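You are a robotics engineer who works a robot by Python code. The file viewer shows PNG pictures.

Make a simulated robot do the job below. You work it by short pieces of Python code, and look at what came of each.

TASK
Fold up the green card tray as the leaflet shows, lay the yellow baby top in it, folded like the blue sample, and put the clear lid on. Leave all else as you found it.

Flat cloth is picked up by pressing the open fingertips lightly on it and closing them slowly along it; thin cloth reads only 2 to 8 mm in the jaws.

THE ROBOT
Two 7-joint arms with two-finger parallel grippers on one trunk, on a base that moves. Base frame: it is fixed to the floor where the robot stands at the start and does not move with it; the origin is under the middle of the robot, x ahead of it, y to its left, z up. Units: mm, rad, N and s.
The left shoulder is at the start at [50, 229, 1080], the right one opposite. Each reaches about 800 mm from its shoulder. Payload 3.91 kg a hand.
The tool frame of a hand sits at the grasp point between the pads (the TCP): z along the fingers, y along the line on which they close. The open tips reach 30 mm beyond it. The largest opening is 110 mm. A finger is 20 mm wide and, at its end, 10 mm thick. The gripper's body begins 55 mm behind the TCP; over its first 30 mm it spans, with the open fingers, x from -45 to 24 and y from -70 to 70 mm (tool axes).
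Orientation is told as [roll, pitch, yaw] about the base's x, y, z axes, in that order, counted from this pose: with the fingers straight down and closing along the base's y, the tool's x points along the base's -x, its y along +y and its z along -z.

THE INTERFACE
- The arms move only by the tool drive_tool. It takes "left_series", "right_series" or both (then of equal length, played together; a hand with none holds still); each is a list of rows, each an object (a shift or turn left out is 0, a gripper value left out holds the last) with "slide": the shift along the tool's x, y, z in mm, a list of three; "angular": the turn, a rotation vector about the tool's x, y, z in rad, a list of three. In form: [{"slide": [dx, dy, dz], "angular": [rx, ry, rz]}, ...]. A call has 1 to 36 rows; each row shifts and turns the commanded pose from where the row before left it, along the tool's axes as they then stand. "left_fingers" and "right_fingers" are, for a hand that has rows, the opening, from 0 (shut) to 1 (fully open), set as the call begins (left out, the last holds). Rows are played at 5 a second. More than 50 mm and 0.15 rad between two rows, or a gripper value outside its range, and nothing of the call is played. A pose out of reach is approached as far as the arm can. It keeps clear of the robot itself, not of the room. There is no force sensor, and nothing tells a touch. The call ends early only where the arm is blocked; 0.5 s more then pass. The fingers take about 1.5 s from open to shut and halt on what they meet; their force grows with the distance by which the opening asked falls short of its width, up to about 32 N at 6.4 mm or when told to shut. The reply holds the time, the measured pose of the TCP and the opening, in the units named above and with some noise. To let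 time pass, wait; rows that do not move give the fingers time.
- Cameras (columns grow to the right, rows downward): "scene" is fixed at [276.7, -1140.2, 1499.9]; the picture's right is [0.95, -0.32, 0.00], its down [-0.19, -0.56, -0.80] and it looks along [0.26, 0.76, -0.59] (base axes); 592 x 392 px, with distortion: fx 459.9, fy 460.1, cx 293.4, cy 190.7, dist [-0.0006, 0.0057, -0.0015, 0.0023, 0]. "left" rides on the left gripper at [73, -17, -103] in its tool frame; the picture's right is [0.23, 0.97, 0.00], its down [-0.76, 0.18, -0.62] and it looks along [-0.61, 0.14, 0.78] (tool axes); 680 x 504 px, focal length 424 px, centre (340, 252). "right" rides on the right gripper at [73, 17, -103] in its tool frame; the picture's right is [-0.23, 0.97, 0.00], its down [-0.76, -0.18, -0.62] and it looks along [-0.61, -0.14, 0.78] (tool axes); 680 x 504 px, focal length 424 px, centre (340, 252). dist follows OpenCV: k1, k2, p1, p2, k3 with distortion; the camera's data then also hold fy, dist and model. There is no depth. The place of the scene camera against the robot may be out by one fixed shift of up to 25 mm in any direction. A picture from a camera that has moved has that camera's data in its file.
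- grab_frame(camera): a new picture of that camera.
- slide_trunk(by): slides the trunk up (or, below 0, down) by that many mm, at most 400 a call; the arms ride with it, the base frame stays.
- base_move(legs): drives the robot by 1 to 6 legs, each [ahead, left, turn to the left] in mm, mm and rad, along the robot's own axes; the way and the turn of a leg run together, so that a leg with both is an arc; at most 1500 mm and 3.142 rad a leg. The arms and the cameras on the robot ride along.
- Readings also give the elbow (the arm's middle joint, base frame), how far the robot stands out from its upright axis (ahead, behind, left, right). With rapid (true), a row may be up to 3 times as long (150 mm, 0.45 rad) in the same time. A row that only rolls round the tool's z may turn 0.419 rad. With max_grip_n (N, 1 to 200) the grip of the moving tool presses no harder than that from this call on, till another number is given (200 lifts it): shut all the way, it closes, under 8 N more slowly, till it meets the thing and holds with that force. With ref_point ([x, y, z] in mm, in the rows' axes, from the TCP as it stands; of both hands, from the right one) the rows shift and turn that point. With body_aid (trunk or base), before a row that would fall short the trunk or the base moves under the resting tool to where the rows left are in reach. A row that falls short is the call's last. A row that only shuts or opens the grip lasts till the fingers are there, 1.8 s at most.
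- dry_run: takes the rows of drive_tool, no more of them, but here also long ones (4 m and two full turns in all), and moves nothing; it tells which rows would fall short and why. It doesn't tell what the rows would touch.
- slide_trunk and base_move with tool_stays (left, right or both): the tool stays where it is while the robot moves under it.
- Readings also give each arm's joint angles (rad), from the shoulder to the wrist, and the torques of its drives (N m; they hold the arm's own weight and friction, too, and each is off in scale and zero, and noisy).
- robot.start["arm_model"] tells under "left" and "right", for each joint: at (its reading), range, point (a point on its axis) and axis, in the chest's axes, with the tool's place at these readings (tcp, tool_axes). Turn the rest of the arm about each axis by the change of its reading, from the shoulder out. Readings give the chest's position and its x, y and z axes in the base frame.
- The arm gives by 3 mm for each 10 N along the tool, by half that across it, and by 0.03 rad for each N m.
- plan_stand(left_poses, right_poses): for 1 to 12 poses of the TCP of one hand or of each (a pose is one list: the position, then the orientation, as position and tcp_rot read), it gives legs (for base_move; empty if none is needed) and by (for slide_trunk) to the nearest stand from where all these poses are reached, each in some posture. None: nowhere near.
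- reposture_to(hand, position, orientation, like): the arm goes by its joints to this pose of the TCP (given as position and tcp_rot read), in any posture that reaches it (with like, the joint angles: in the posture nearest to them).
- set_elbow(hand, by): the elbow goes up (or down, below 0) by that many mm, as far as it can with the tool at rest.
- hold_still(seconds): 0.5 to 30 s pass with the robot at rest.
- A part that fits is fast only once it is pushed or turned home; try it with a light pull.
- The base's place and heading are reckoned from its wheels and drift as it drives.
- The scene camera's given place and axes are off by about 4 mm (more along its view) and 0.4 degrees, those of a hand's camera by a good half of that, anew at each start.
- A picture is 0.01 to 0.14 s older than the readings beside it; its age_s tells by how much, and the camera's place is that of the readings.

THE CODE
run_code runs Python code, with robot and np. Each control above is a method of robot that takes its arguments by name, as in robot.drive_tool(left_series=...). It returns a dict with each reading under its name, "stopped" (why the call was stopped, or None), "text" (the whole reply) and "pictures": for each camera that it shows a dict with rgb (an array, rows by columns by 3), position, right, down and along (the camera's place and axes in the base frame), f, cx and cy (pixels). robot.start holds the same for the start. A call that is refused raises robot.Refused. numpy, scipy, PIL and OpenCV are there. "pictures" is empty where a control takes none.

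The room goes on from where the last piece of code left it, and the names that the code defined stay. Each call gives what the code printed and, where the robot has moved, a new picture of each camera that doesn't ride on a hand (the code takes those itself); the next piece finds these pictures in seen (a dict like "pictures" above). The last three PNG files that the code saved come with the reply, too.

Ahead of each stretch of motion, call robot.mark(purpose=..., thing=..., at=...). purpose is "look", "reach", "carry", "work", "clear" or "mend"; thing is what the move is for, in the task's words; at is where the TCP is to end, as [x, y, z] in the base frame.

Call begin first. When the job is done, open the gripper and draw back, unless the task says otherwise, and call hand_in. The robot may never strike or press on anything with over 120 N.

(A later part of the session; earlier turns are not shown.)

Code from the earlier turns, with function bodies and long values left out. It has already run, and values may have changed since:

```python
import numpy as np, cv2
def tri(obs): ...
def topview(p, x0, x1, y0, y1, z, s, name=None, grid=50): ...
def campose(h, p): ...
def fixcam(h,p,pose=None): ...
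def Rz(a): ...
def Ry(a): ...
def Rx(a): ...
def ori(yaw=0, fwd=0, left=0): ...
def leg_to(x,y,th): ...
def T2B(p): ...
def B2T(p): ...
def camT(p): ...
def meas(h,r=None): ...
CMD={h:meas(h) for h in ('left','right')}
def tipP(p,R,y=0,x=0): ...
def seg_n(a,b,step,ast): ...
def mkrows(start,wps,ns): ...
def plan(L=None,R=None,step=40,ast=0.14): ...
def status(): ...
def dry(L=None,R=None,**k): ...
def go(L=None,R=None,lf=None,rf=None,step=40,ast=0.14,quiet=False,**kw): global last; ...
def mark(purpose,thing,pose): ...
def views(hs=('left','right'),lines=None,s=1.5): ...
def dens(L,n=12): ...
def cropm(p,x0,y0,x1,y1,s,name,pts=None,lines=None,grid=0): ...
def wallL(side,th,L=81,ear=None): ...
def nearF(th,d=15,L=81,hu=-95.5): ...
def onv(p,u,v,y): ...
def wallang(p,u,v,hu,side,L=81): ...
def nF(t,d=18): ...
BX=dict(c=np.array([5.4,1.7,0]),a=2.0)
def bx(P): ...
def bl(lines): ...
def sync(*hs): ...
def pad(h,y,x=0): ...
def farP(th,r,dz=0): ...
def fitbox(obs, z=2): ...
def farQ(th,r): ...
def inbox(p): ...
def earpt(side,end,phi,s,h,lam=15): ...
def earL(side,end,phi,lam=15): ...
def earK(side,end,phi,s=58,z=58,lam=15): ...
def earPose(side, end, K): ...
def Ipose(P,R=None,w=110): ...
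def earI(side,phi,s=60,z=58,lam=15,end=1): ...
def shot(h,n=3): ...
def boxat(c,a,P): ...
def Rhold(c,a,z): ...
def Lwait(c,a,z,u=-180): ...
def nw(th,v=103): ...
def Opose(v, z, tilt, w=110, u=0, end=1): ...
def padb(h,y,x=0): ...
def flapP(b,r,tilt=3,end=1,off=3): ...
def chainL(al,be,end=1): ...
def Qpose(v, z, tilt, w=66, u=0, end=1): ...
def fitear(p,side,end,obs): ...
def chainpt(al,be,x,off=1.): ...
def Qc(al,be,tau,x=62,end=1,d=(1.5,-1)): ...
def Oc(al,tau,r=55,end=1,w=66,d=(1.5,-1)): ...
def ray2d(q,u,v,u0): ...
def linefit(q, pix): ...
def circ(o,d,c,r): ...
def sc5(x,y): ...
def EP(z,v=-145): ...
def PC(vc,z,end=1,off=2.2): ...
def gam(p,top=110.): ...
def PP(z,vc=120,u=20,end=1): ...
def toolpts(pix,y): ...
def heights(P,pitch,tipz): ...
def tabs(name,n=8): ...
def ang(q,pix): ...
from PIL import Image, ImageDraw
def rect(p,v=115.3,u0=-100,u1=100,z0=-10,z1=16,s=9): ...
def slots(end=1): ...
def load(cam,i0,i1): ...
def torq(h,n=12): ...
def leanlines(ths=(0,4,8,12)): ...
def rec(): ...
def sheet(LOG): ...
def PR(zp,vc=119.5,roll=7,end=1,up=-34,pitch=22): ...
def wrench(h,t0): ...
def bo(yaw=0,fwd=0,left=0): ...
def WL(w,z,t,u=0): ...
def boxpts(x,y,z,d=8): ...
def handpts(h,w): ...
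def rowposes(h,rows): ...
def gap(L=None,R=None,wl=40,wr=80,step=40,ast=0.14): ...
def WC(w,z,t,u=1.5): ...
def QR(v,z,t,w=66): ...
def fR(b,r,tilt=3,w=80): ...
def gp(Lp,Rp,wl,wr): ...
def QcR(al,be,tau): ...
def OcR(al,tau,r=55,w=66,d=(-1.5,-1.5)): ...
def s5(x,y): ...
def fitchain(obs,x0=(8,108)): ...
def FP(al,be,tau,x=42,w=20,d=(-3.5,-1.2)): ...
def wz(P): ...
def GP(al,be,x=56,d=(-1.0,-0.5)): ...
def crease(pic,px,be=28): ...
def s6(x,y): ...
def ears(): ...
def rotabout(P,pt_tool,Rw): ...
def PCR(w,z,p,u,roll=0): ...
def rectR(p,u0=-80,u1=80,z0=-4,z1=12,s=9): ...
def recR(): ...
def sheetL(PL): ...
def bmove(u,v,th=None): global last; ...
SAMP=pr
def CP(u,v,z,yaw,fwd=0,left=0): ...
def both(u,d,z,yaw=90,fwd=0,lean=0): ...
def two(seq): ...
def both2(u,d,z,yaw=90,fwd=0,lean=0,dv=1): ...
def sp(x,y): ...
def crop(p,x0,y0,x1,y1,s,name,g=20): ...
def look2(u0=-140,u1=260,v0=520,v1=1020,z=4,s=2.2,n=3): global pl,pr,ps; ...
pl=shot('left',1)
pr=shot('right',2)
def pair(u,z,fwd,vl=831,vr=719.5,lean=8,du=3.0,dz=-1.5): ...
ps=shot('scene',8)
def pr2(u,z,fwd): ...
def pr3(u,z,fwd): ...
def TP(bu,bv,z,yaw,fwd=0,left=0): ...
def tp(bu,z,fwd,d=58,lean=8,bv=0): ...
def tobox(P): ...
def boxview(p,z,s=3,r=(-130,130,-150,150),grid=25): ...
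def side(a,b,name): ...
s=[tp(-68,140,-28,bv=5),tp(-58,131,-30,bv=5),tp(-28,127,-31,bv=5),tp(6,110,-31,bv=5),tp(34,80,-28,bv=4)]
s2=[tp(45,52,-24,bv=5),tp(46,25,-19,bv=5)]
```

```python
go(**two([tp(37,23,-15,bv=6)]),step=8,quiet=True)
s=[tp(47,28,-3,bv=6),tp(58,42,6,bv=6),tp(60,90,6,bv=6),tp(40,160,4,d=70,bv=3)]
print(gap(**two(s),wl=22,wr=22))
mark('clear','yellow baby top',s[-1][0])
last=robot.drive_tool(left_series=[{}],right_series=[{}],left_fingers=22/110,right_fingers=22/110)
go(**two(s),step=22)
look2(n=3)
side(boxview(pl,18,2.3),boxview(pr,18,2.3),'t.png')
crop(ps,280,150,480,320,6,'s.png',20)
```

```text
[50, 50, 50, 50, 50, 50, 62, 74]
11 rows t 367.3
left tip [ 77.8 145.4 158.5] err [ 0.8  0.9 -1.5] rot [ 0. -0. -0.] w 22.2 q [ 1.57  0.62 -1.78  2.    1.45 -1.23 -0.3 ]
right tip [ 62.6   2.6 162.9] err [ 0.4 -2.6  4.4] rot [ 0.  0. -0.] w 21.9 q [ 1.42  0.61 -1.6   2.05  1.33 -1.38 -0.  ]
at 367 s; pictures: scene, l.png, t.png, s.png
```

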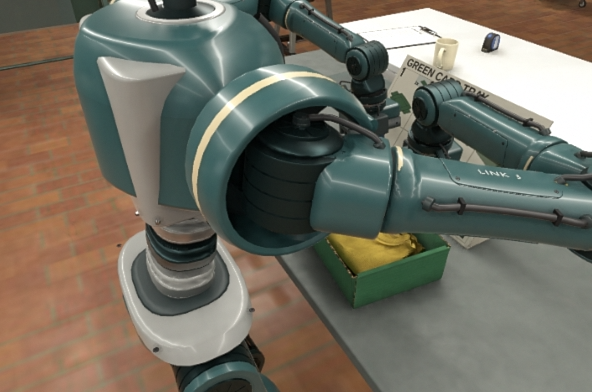

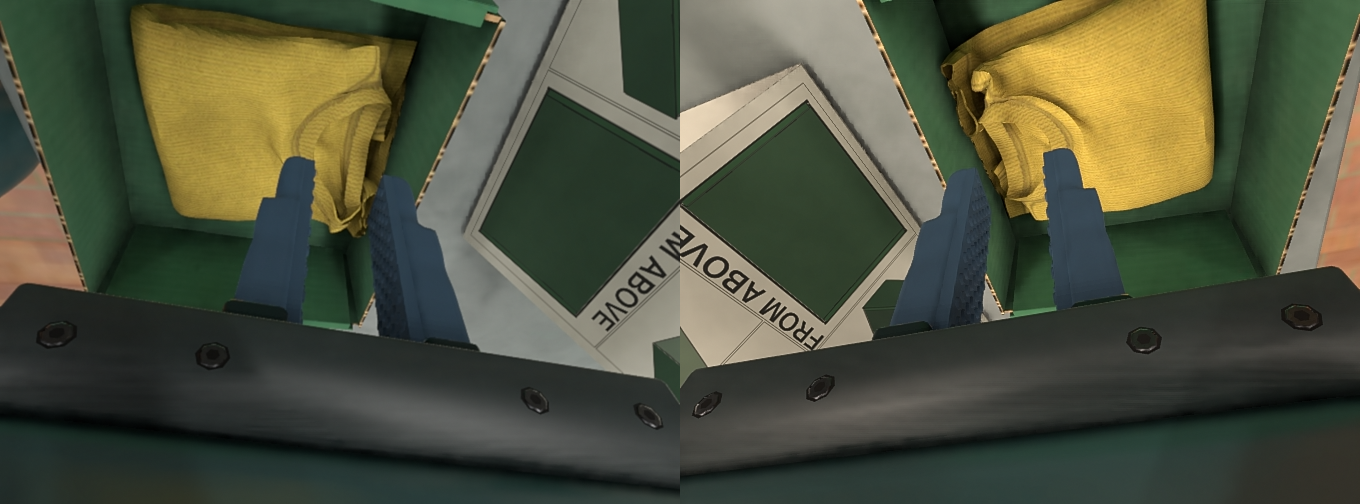

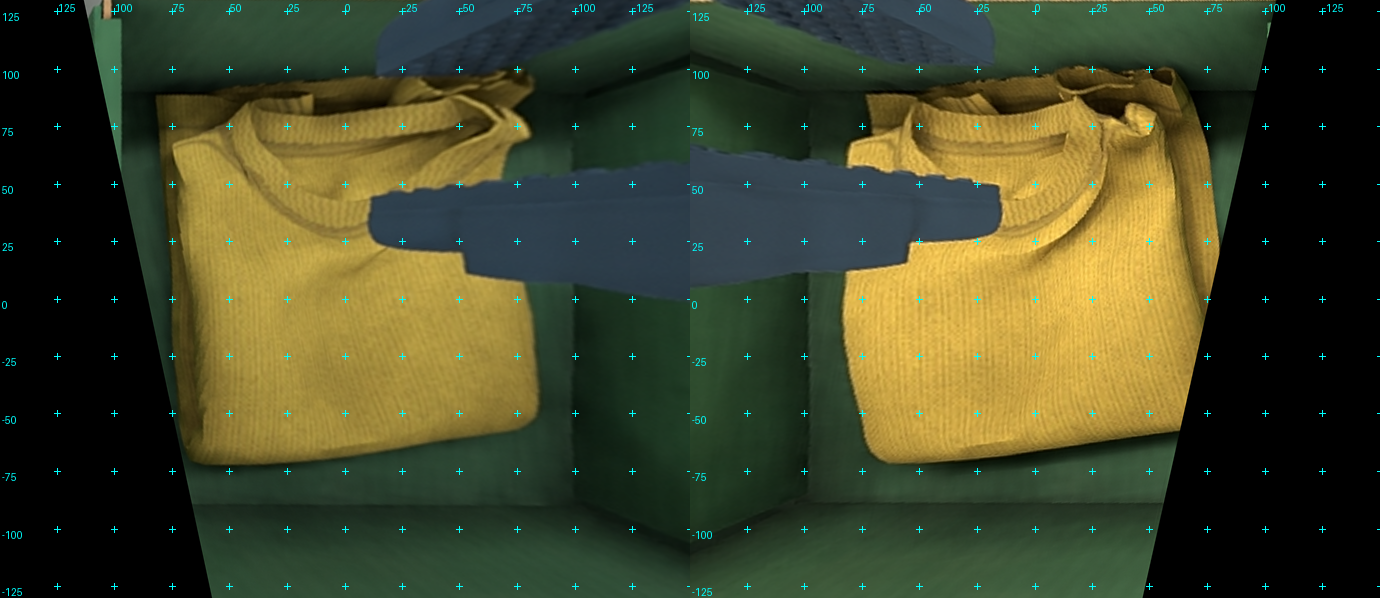

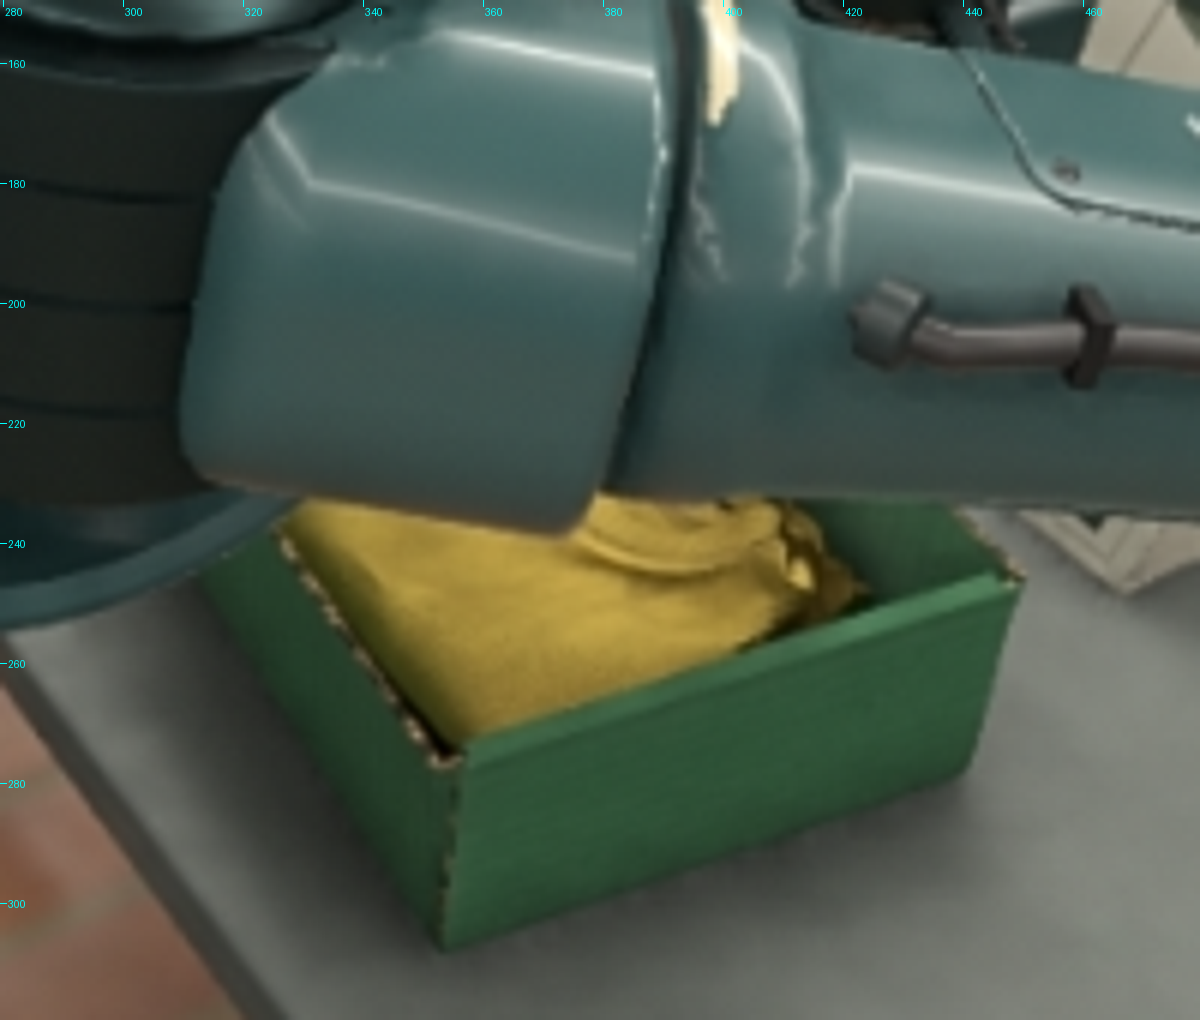

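```python
pl=shot('left',6); pr=shot('right',6)
def g2(p,g=0.7): q=dict(p); q['rgb']=(255*(p['rgb']/255.)**g).astype(np.uint8); return q
side(crop(g2(pl),270,10,440,260,4,None),crop(g2(pr),240,10,410,260,4,None),'r.png')
for nm,o in dict(colL=[(pl,388,97),(pr,1012-680,200)],colR=[(pl,362,212),(pr,982-680,118)],shL=[(pl,379,47),(pr,1042-680,220)],shR=[(pl,333,232),(pr,976-680,74)],hemL=[(pl,416,41),(pr,1011-680,217)],hemR=[(pl,362,236),(pr,945-680,64)],foldL=[(pl,134,6),(pr,1208-680,184)]).items():
    X,r=tri(o); print(nm,tobox(X).round(0),np.round(r,1))
```

```text
colL [80. 49. 25.] [0. 0.]
colR [ 81. -32.  42.] [2.7 2.7]
shL [64. 77. 24.] [2.4 2.4]
shR [ 71. -60.  40.] [3.1 3.1]
hemL [90. 80. 10.] [0.3 0.3]
hemR [ 93. -66.  33.] [0.7 0.7]
foldL [-69.  68.  20.] [0.2 0.2]
at 367 s; pictures: r.png
```

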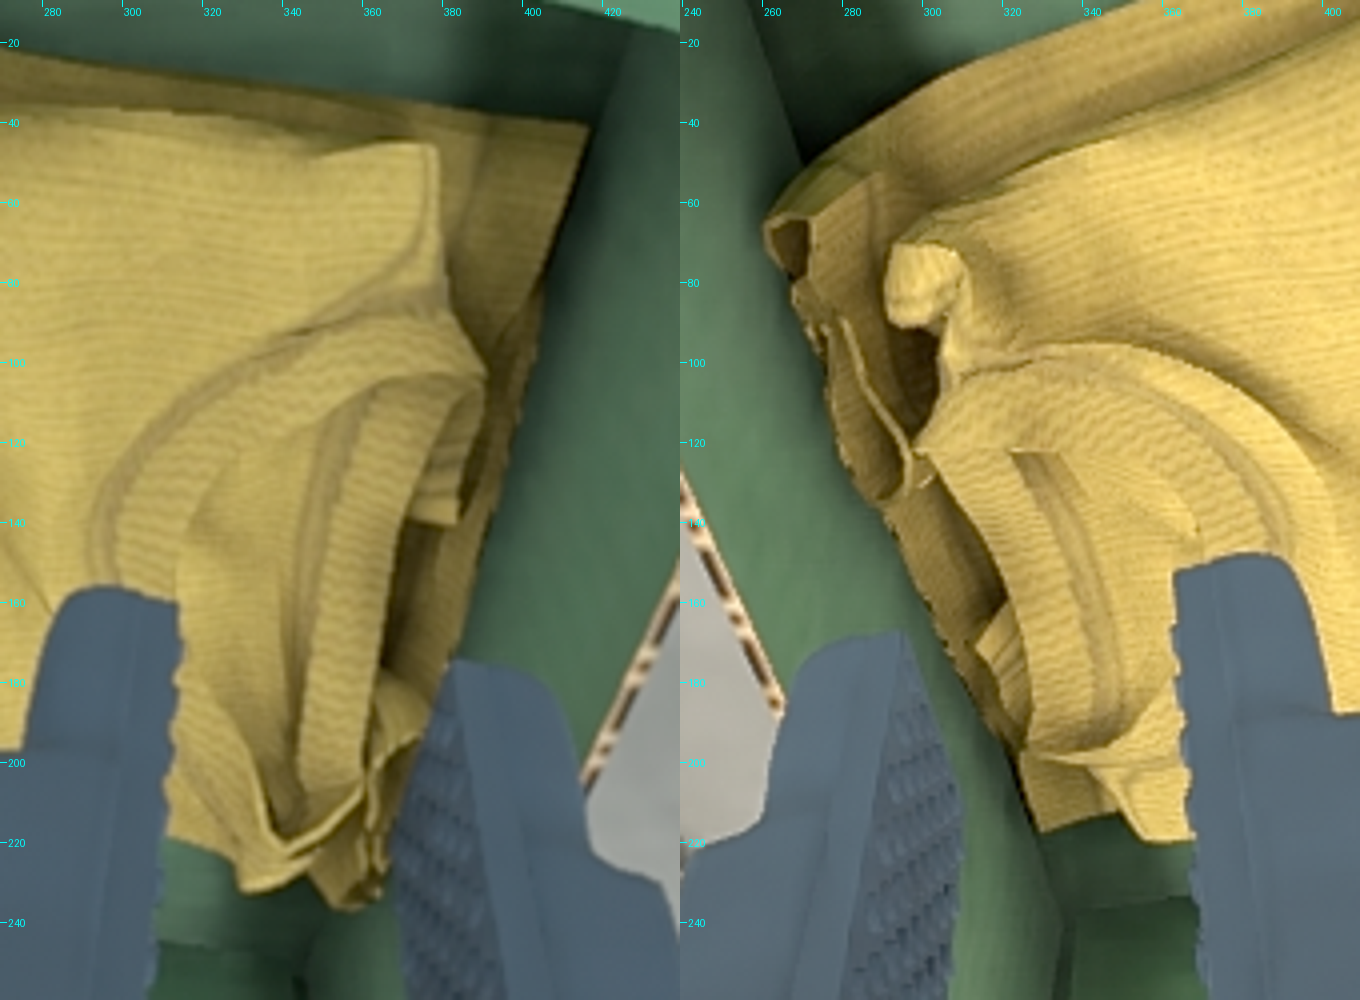

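```python
def rp(bu,z,bv=-50): return TP(bu,bv,z,90,0,4)
Rq=[rp(50,60),rp(50,36),rp(46,19),rp(42,13.5),rp(34,13.5),rp(25,13.5)]
g=gap([CMD['left']]*6,Rq,22,22); print(g); assert min(g)>20
mark('mend','yellow baby top (lay the right shoulder flat)',Rq[-1])
go(None,Rq,step=22)
look2(n=3)
side(boxview(pl,18,2.3),boxview(pr,18,2.3),'t.png')
```

```text
[67, 62, 55, 57, 58, 58, 58, 58]
11 rows t 369.9
left tip [ 77.8 145.2 158.4] err [ 0.8  0.8 -1.6] rot [-0. -0. -0.] w 22.2 q [ 1.57  0.62 -1.78  2.    1.45 -1.23 -0.3 ]
right tip [45.  22.8 17.9] err [-1.5 -1.5  4.4] rot [-0.  0.  0.] w 21.9 q [ 1.17  0.44 -1.77  1.79  1.12 -1.24 -0.01]
at 370 s; pictures: scene, l.png, t.png
```

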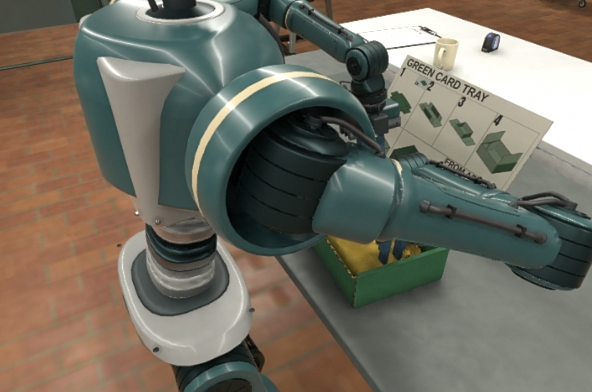

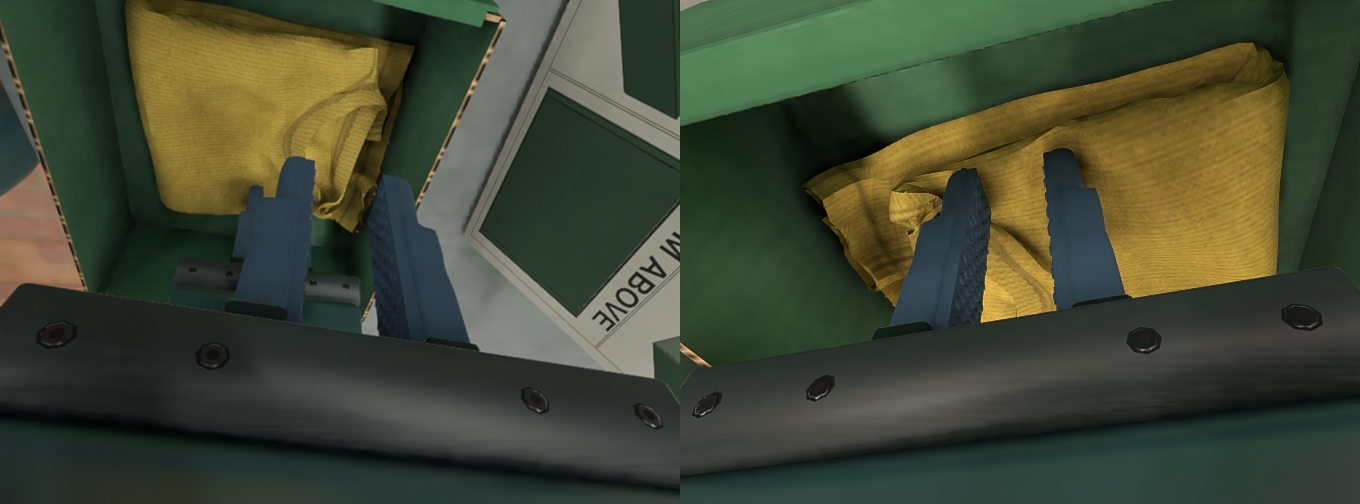

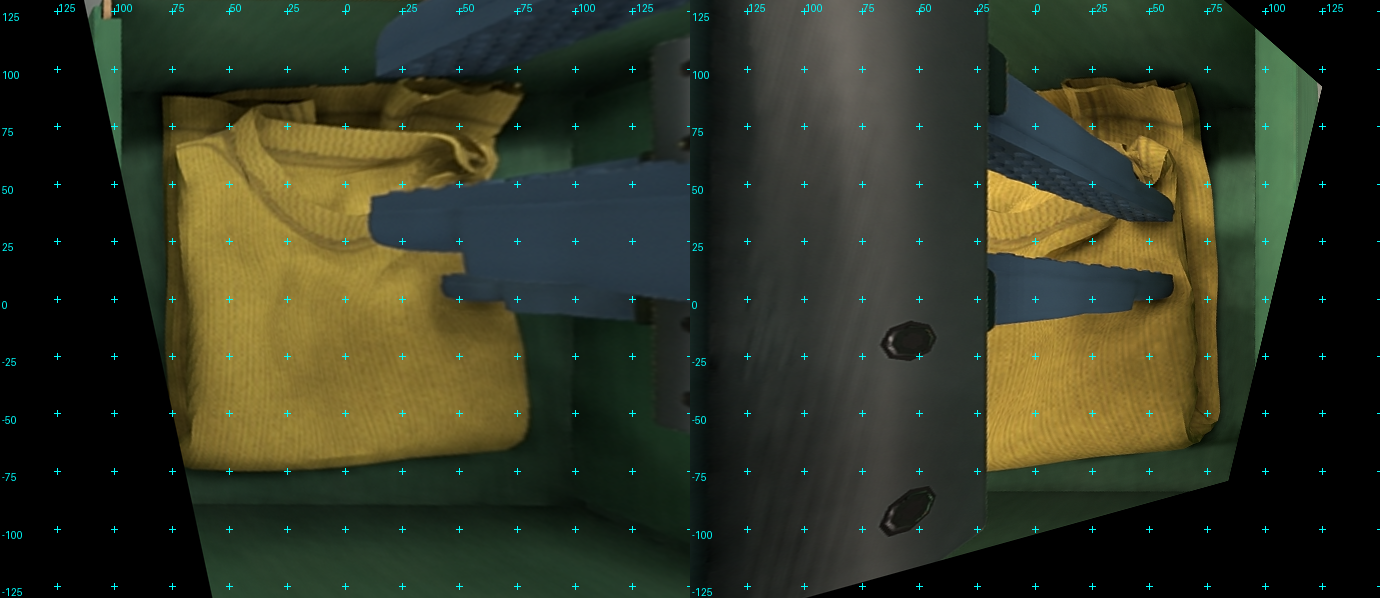

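```python
c=[]
for k,v in list(globals().items()):
    if isinstance(v,dict) and 'rgb' in v and 'position' in v:
        a=v['rgb'].astype(int); n=int(((a[...,2]>a[...,0]+50)&(a[...,2]>130)).sum()); c.append((n,k,np.round(v['position'])))
print(sorted(c,key=lambda t:-t[0])[:8])
import glob,os
print([(f,os.path.getmtime(f)) for f in sorted(glob.glob('*.png'),key=os.path.getmtime)][-25:])
```

```text
[(1909, 'SAMP', array([264., 564., 274.])), (0, 'p', array([-453., -464.,  686.])), (0, 'S0', array([  277., -1140.,  1500.])), (0, 'L0', array([ 411.,   36., 1085.])), (0, 'q', array([-453., -464.,  686.])), (0, 'S', array([  295., -1117.,  1506.])), (0, 'Rr0', array([  58., -562., 1100.])), (0, 'Lh', array([ 409.,   34., 1262.]))]
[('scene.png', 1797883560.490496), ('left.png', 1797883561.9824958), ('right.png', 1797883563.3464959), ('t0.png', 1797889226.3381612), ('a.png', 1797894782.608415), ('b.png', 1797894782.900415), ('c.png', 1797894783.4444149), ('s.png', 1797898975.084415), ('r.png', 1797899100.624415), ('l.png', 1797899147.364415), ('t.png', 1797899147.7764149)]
at 370 s; pictures: none, as the robot has not moved
```

```python
Image.fromarray(SAMP['rgb']).resize((1360,1008),Image.BICUBIC).save('r.png')
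topview(SAMP,420,640,320,560,18,4,'t.png',25)
```

```text
at 370 s; pictures: r.png, t.png
```

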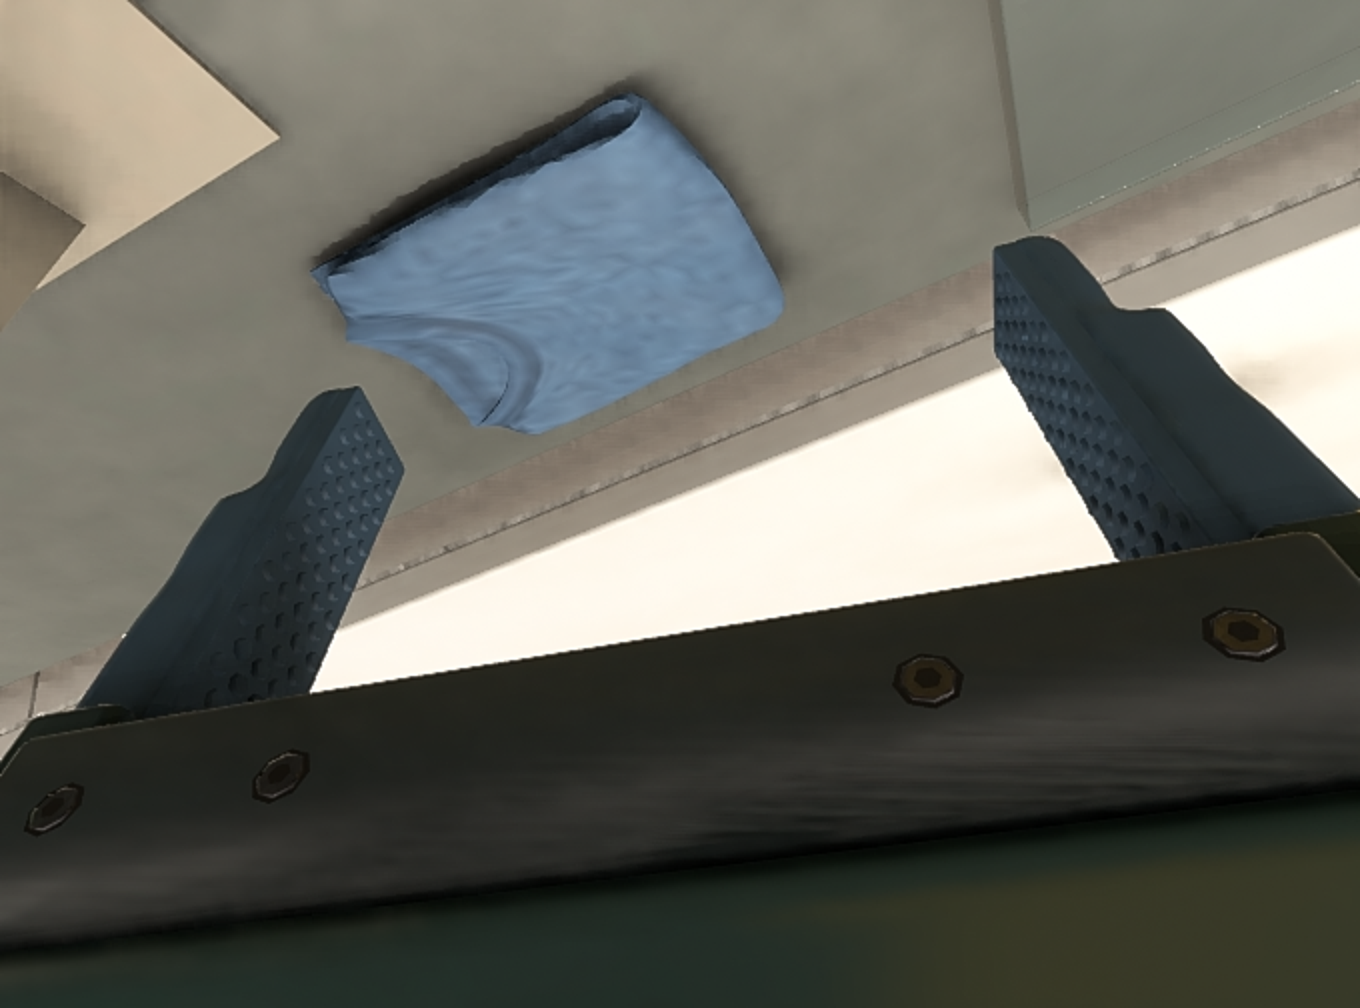

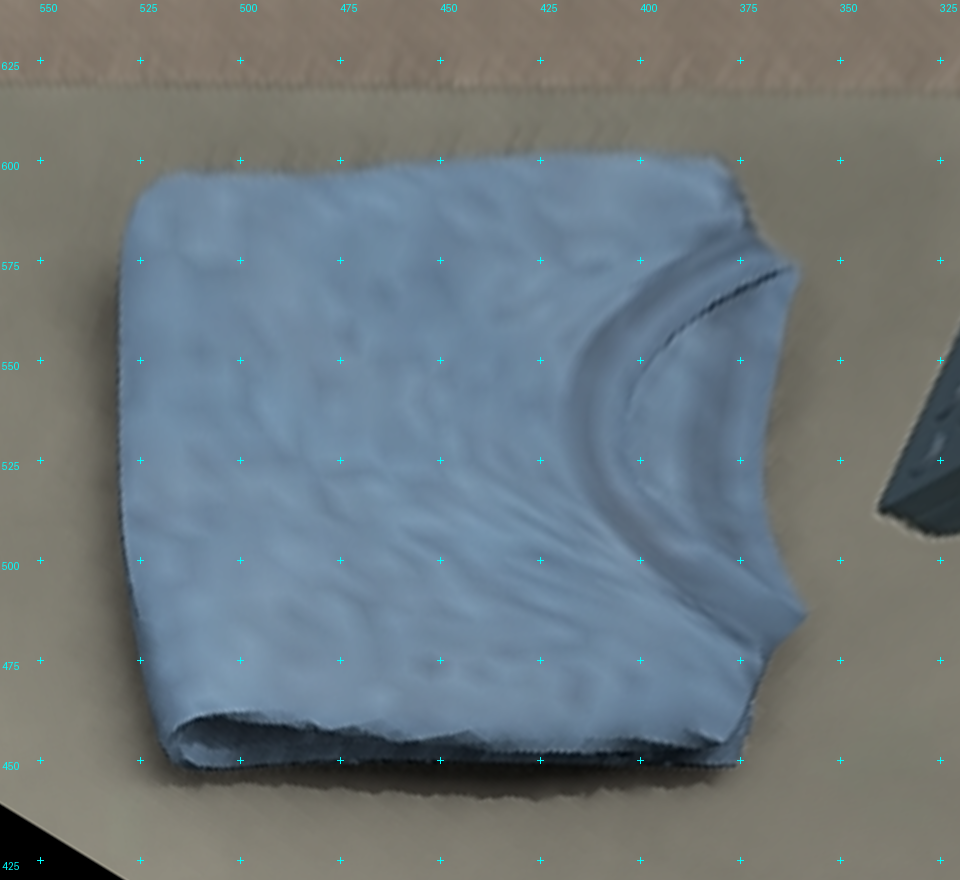

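```python
def lp(bu,z,bv=56): return TP(bu,bv,z,-90,0,-8)
Lq=[lp(30,60,60),lp(25,26),lp(25,14.5),lp(25,14),lp(17,14),lp(9,14)]
Rq=[rp(25,13.5),rp(25,13),rp(25,10.5),rp(25,10.3),rp(15,10.3),rp(5,10.3)]
g=gap(Lq,Rq,22,22); print(g); assert min(g)>20
mark('mend','yellow baby top (draw it off the far wall)',Lq[-1])
go(Lq,Rq,step=25)
look2(n=3)
side(boxview(pl,14,2.3),boxview(pr,14,2.3),'t.png')
crop(ps,280,150,480,320,6,'s.png',20)
```

```text
[51, 45, 39, 34, 35, 34, 34, 35]
11 rows t 372.5
left tip [ 43.4 133.8  14.8] err [-0.6  2.5  0.8] rot [-0. -0. -0.] w 22.2 q [ 1.29  0.51 -1.94  1.84  1.21 -1.03 -0.25]
right tip [25.9 26.6 15.5] err [-0.7 -0.1  5.2] rot [-0.  0.  0.] w 21.9 q [ 1.15  0.44 -1.78  1.85  1.08 -1.25  0.05]
at 372 s; pictures: scene, l.png, t.png, s.png
```

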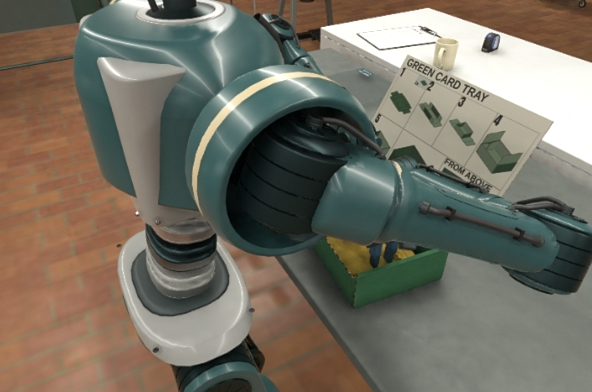

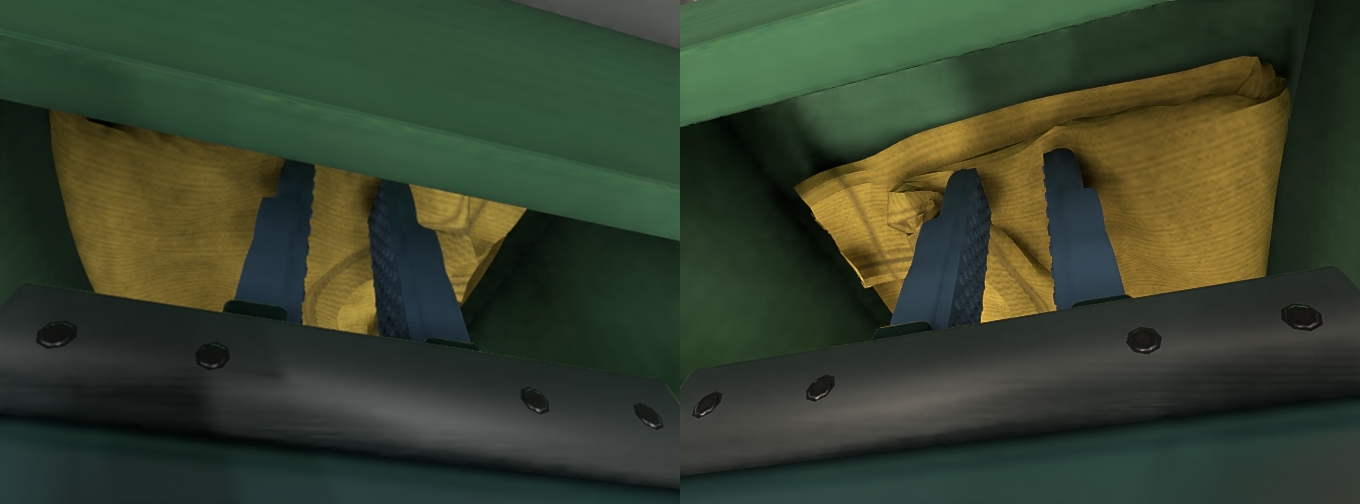

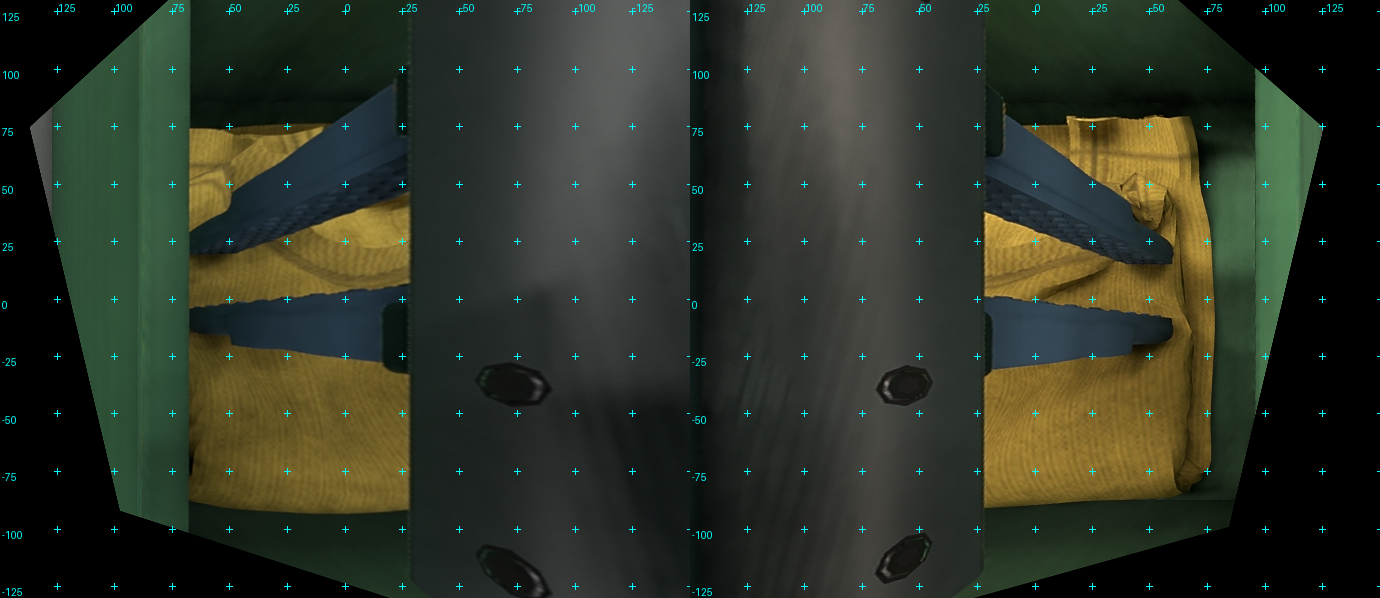

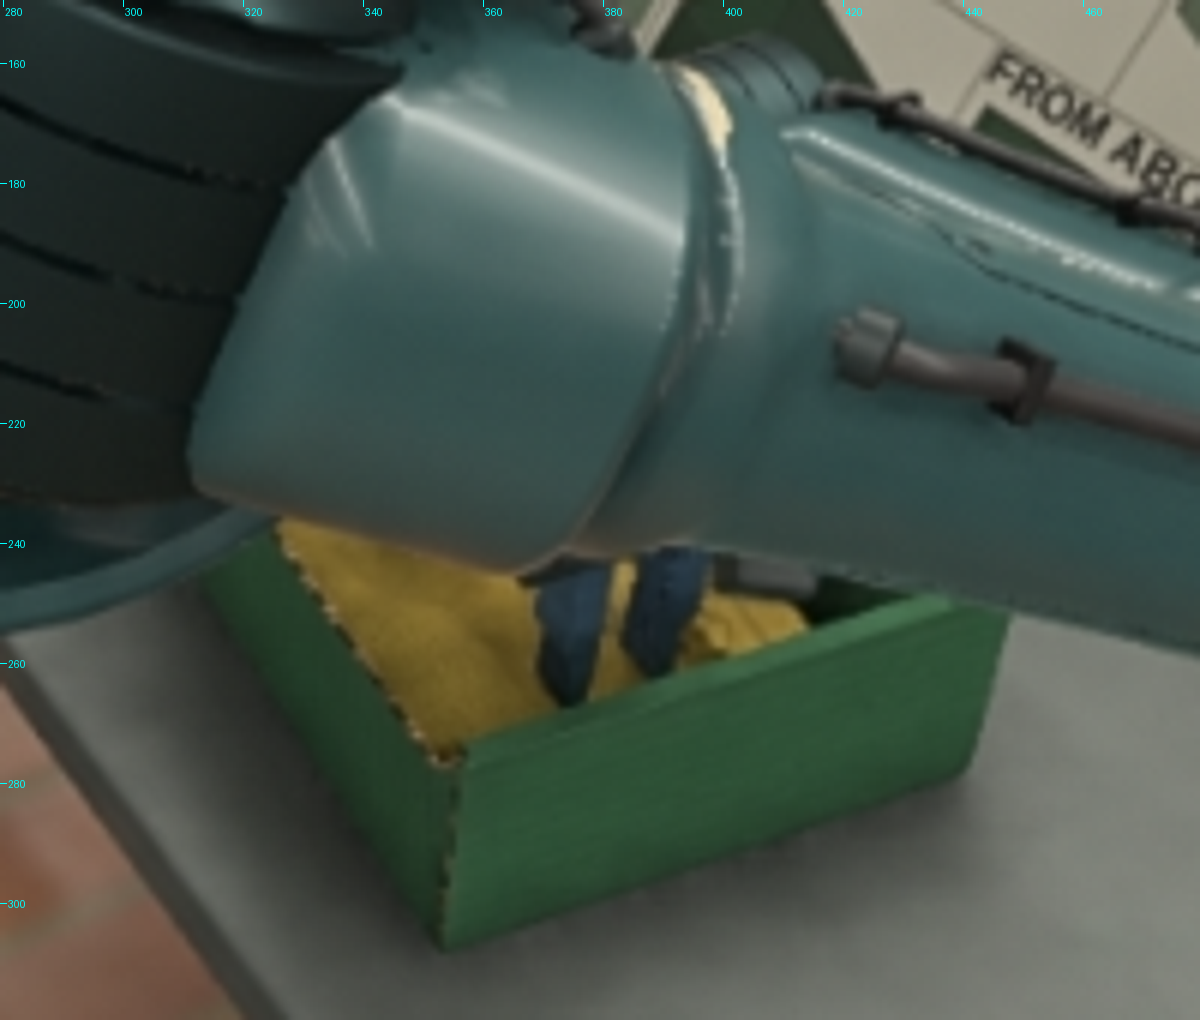

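```python
Lq=[lp(9,18.5),lp(17,18.5),lp(25,18.5),lp(31,18.5)]
Rq=[rp(5,14.5),rp(14,14.5),rp(23,14.5),rp(31,14.5)]
mark('mend','yellow baby top (bring the shoulders level with the hem)',Lq[-1])
go(Lq,Rq,step=6)
look2(n=3)
side(boxview(pl,14,2.3),boxview(pr,14,2.3),'t.png')
```

```text
7 rows t 374.2
left tip [ 65.1 131.1  19. ] err [-0.6  2.5  0.5] rot [-0.  0. -0.] w 22.2 q [ 1.3   0.49 -1.91  1.77  1.27 -1.04 -0.32]
right tip [50.6 24.4 19.5] err [-1.8  0.9  5. ] rot [-0.  0.  0.] w 21.9 q [ 1.17  0.44 -1.76  1.78  1.14 -1.24 -0.04]
at 374 s; pictures: scene, l.png, t.png
```

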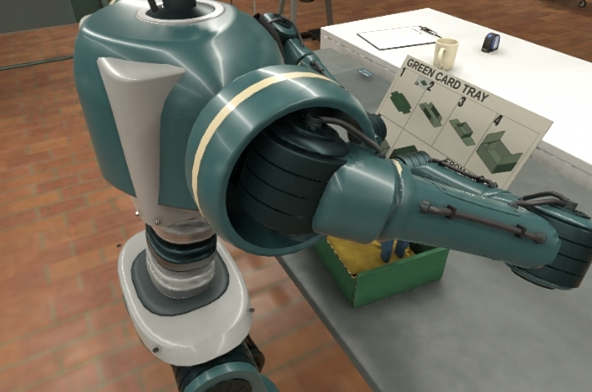

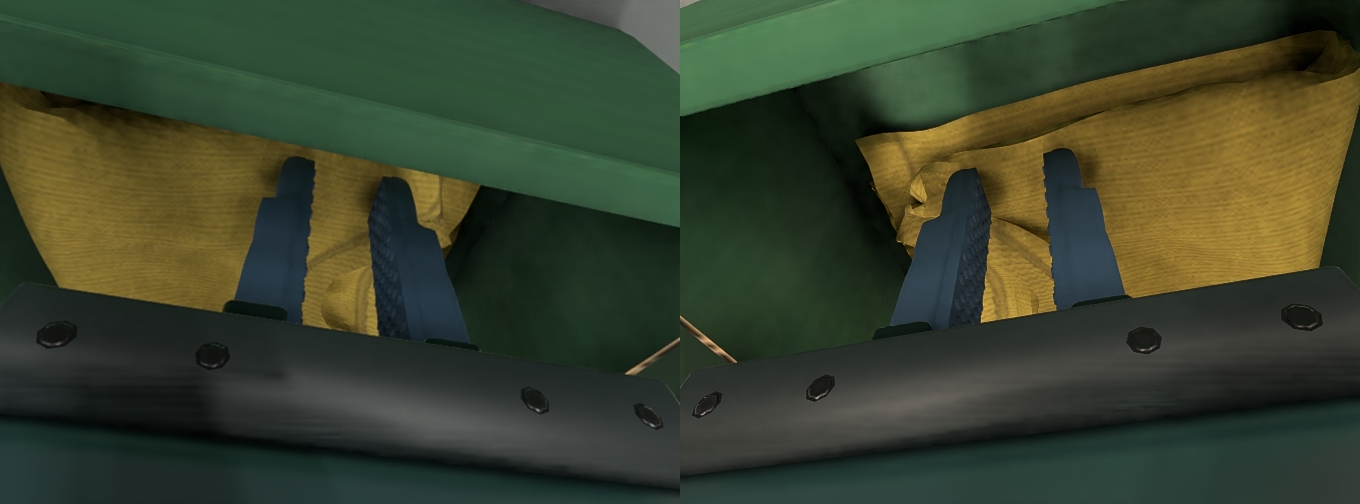

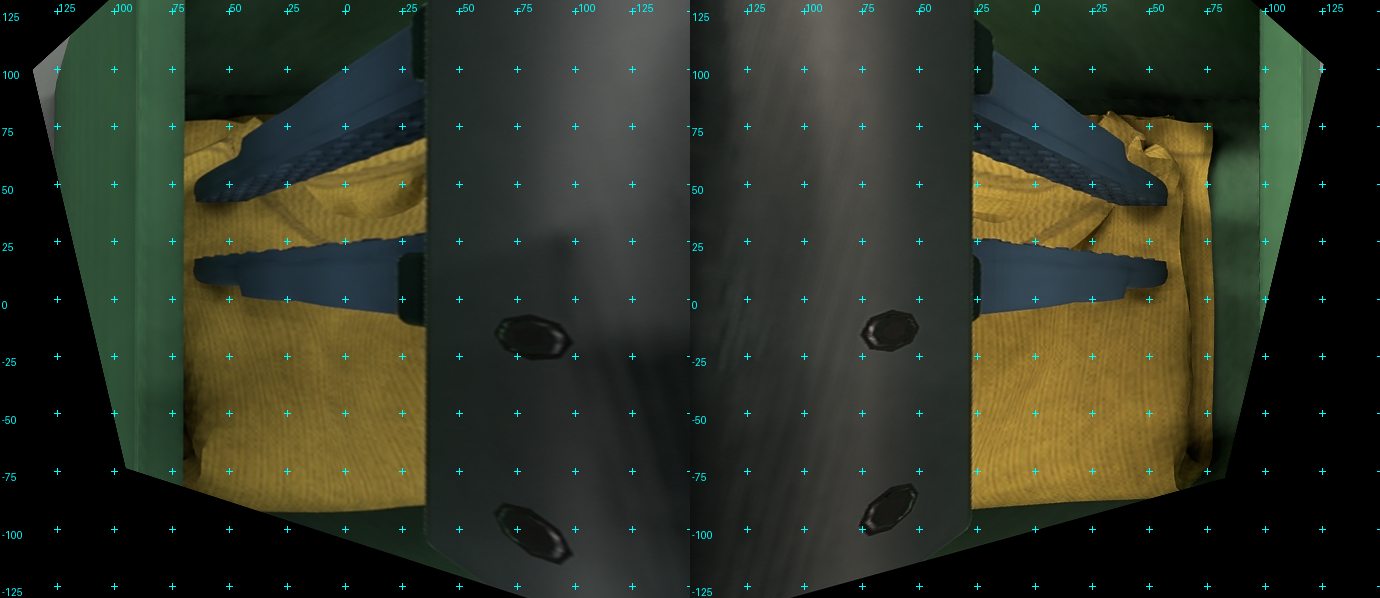

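```python
Lq=[lp(37,18.5),lp(43,20),lp(46,45),lp(40,110,62),TP(20,95,175,-80,8,-8)]
Rq=[rp(37,14.5),rp(44,16),rp(47,42),rp(40,110,-56),TP(20,-85,175,80,8,8)]
g=gap(Lq,Rq,22,22); print(g); assert min(g)>20
go(Lq[:2],Rq[:2],step=6,quiet=True)
mark('clear','yellow baby top',Lq[-1])
go(Lq[2:],Rq[2:],step=30)
look2(n=4)
side(boxview(g2(pl),18,2.3),boxview(g2(pr),18,2.3),'t.png')
crop(ps,280,150,480,320,6,'s.png',20)
```

```text
[34, 34, 34, 40, 46, 69, 91]
7 rows t 377.1
left tip [ 58.8 170.2 176.6] err [-0.9  1.5  1.6] rot [-0.    0.   -0.01] w 22.2 q [ 1.59  0.75 -1.78  2.17  1.37 -1.23 -0.07]
right tip [ 38.1  -8.3 178.7] err [1.  1.6 3.7] rot [-0.  0. -0.] w 21.9 q [ 1.41  0.66 -1.58  2.22  1.25 -1.44  0.27]
at 377 s; pictures: scene, l.png, t.png, s.png
```

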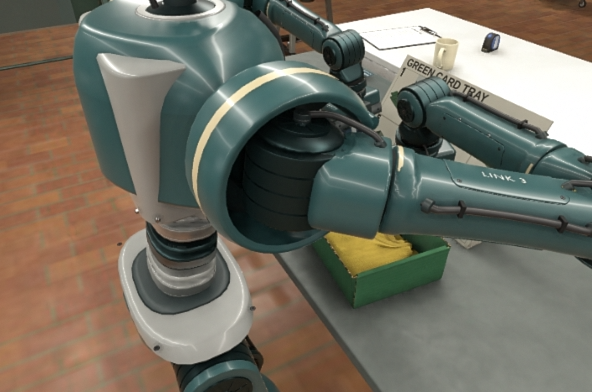

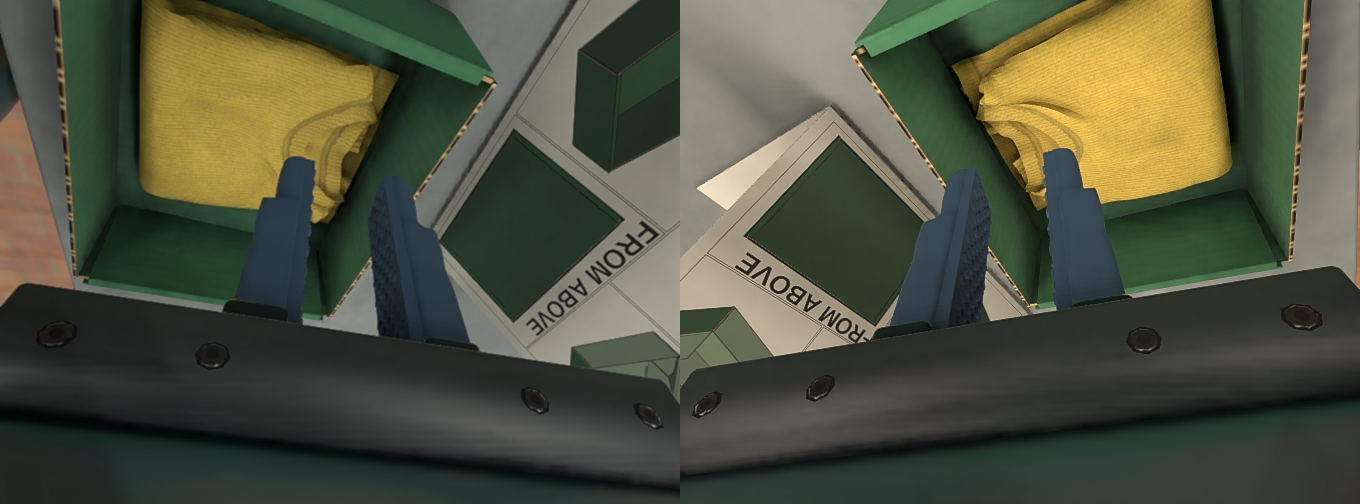

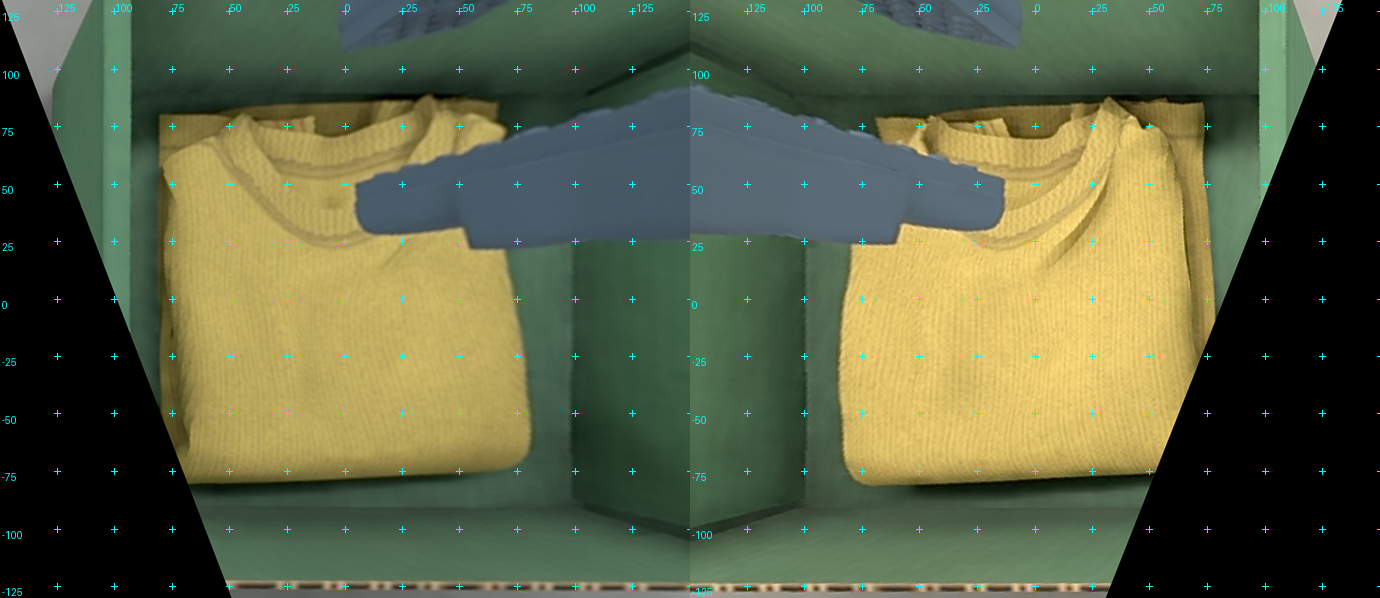

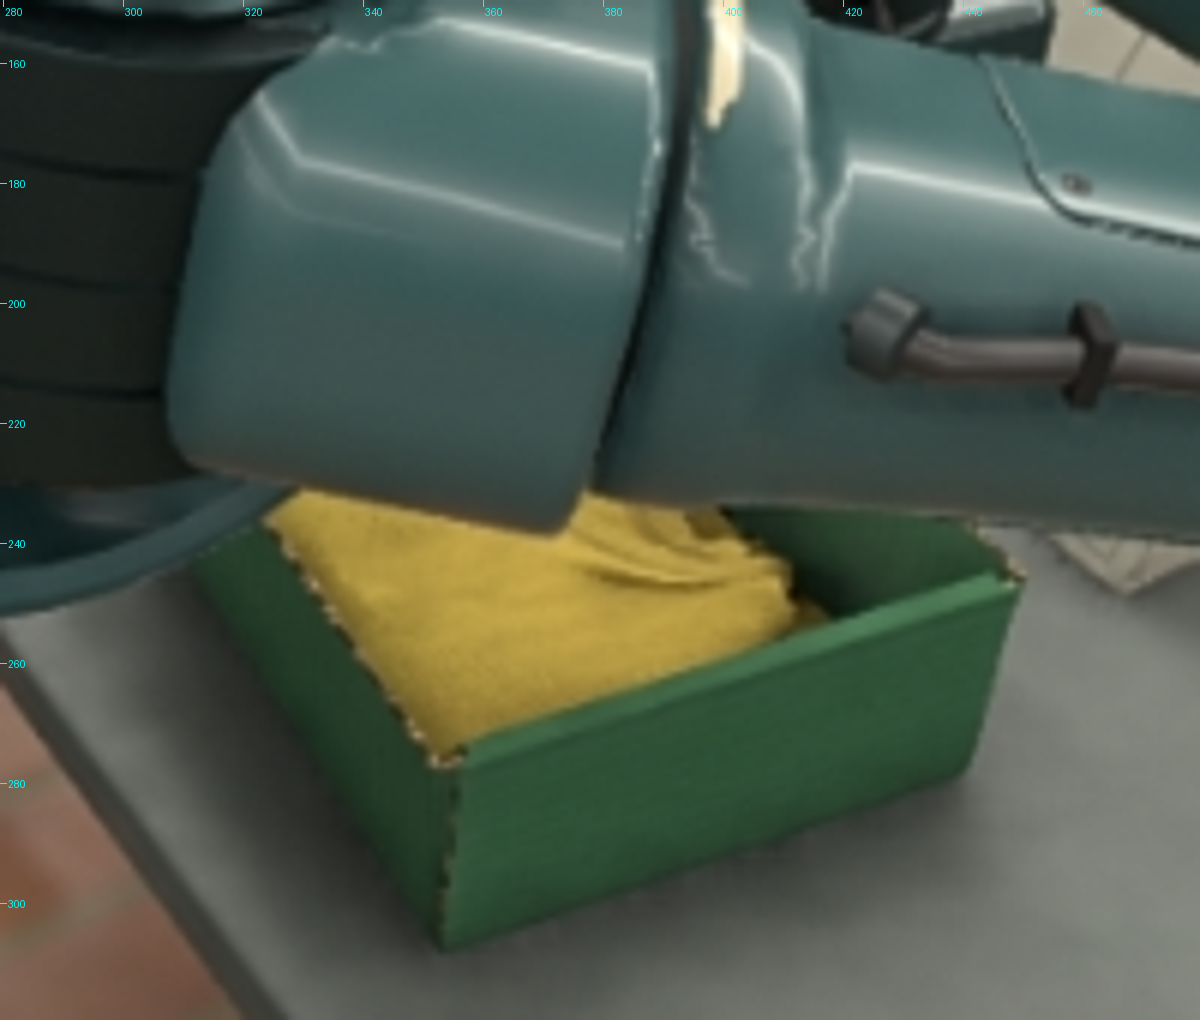

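```python
pl=shot('left',8); pr=shot('right',8); TRL,TRR=pl,pr
boxview(g2(pl),82,4,(-125,125,-140,140),10).save('t.png'); boxview(g2(pr),82,4,(-125,125,-140,140),10).save('r.png')
for nm,o in dict(farL=[(pl,495,83),(pr,1035-680,306)],farR=[(pl,329,318),(pr,854-680,54)]).items():
    X,r=tri(o); print(nm,tobox(X).round(1),np.round(r,1))
```

```text
farL [100.  120.6  84.8] [3.2 3.2]
farR [ 102.6 -118.8   84.3] [0.4 0.4]
at 377 s; pictures: t.png, r.png
```

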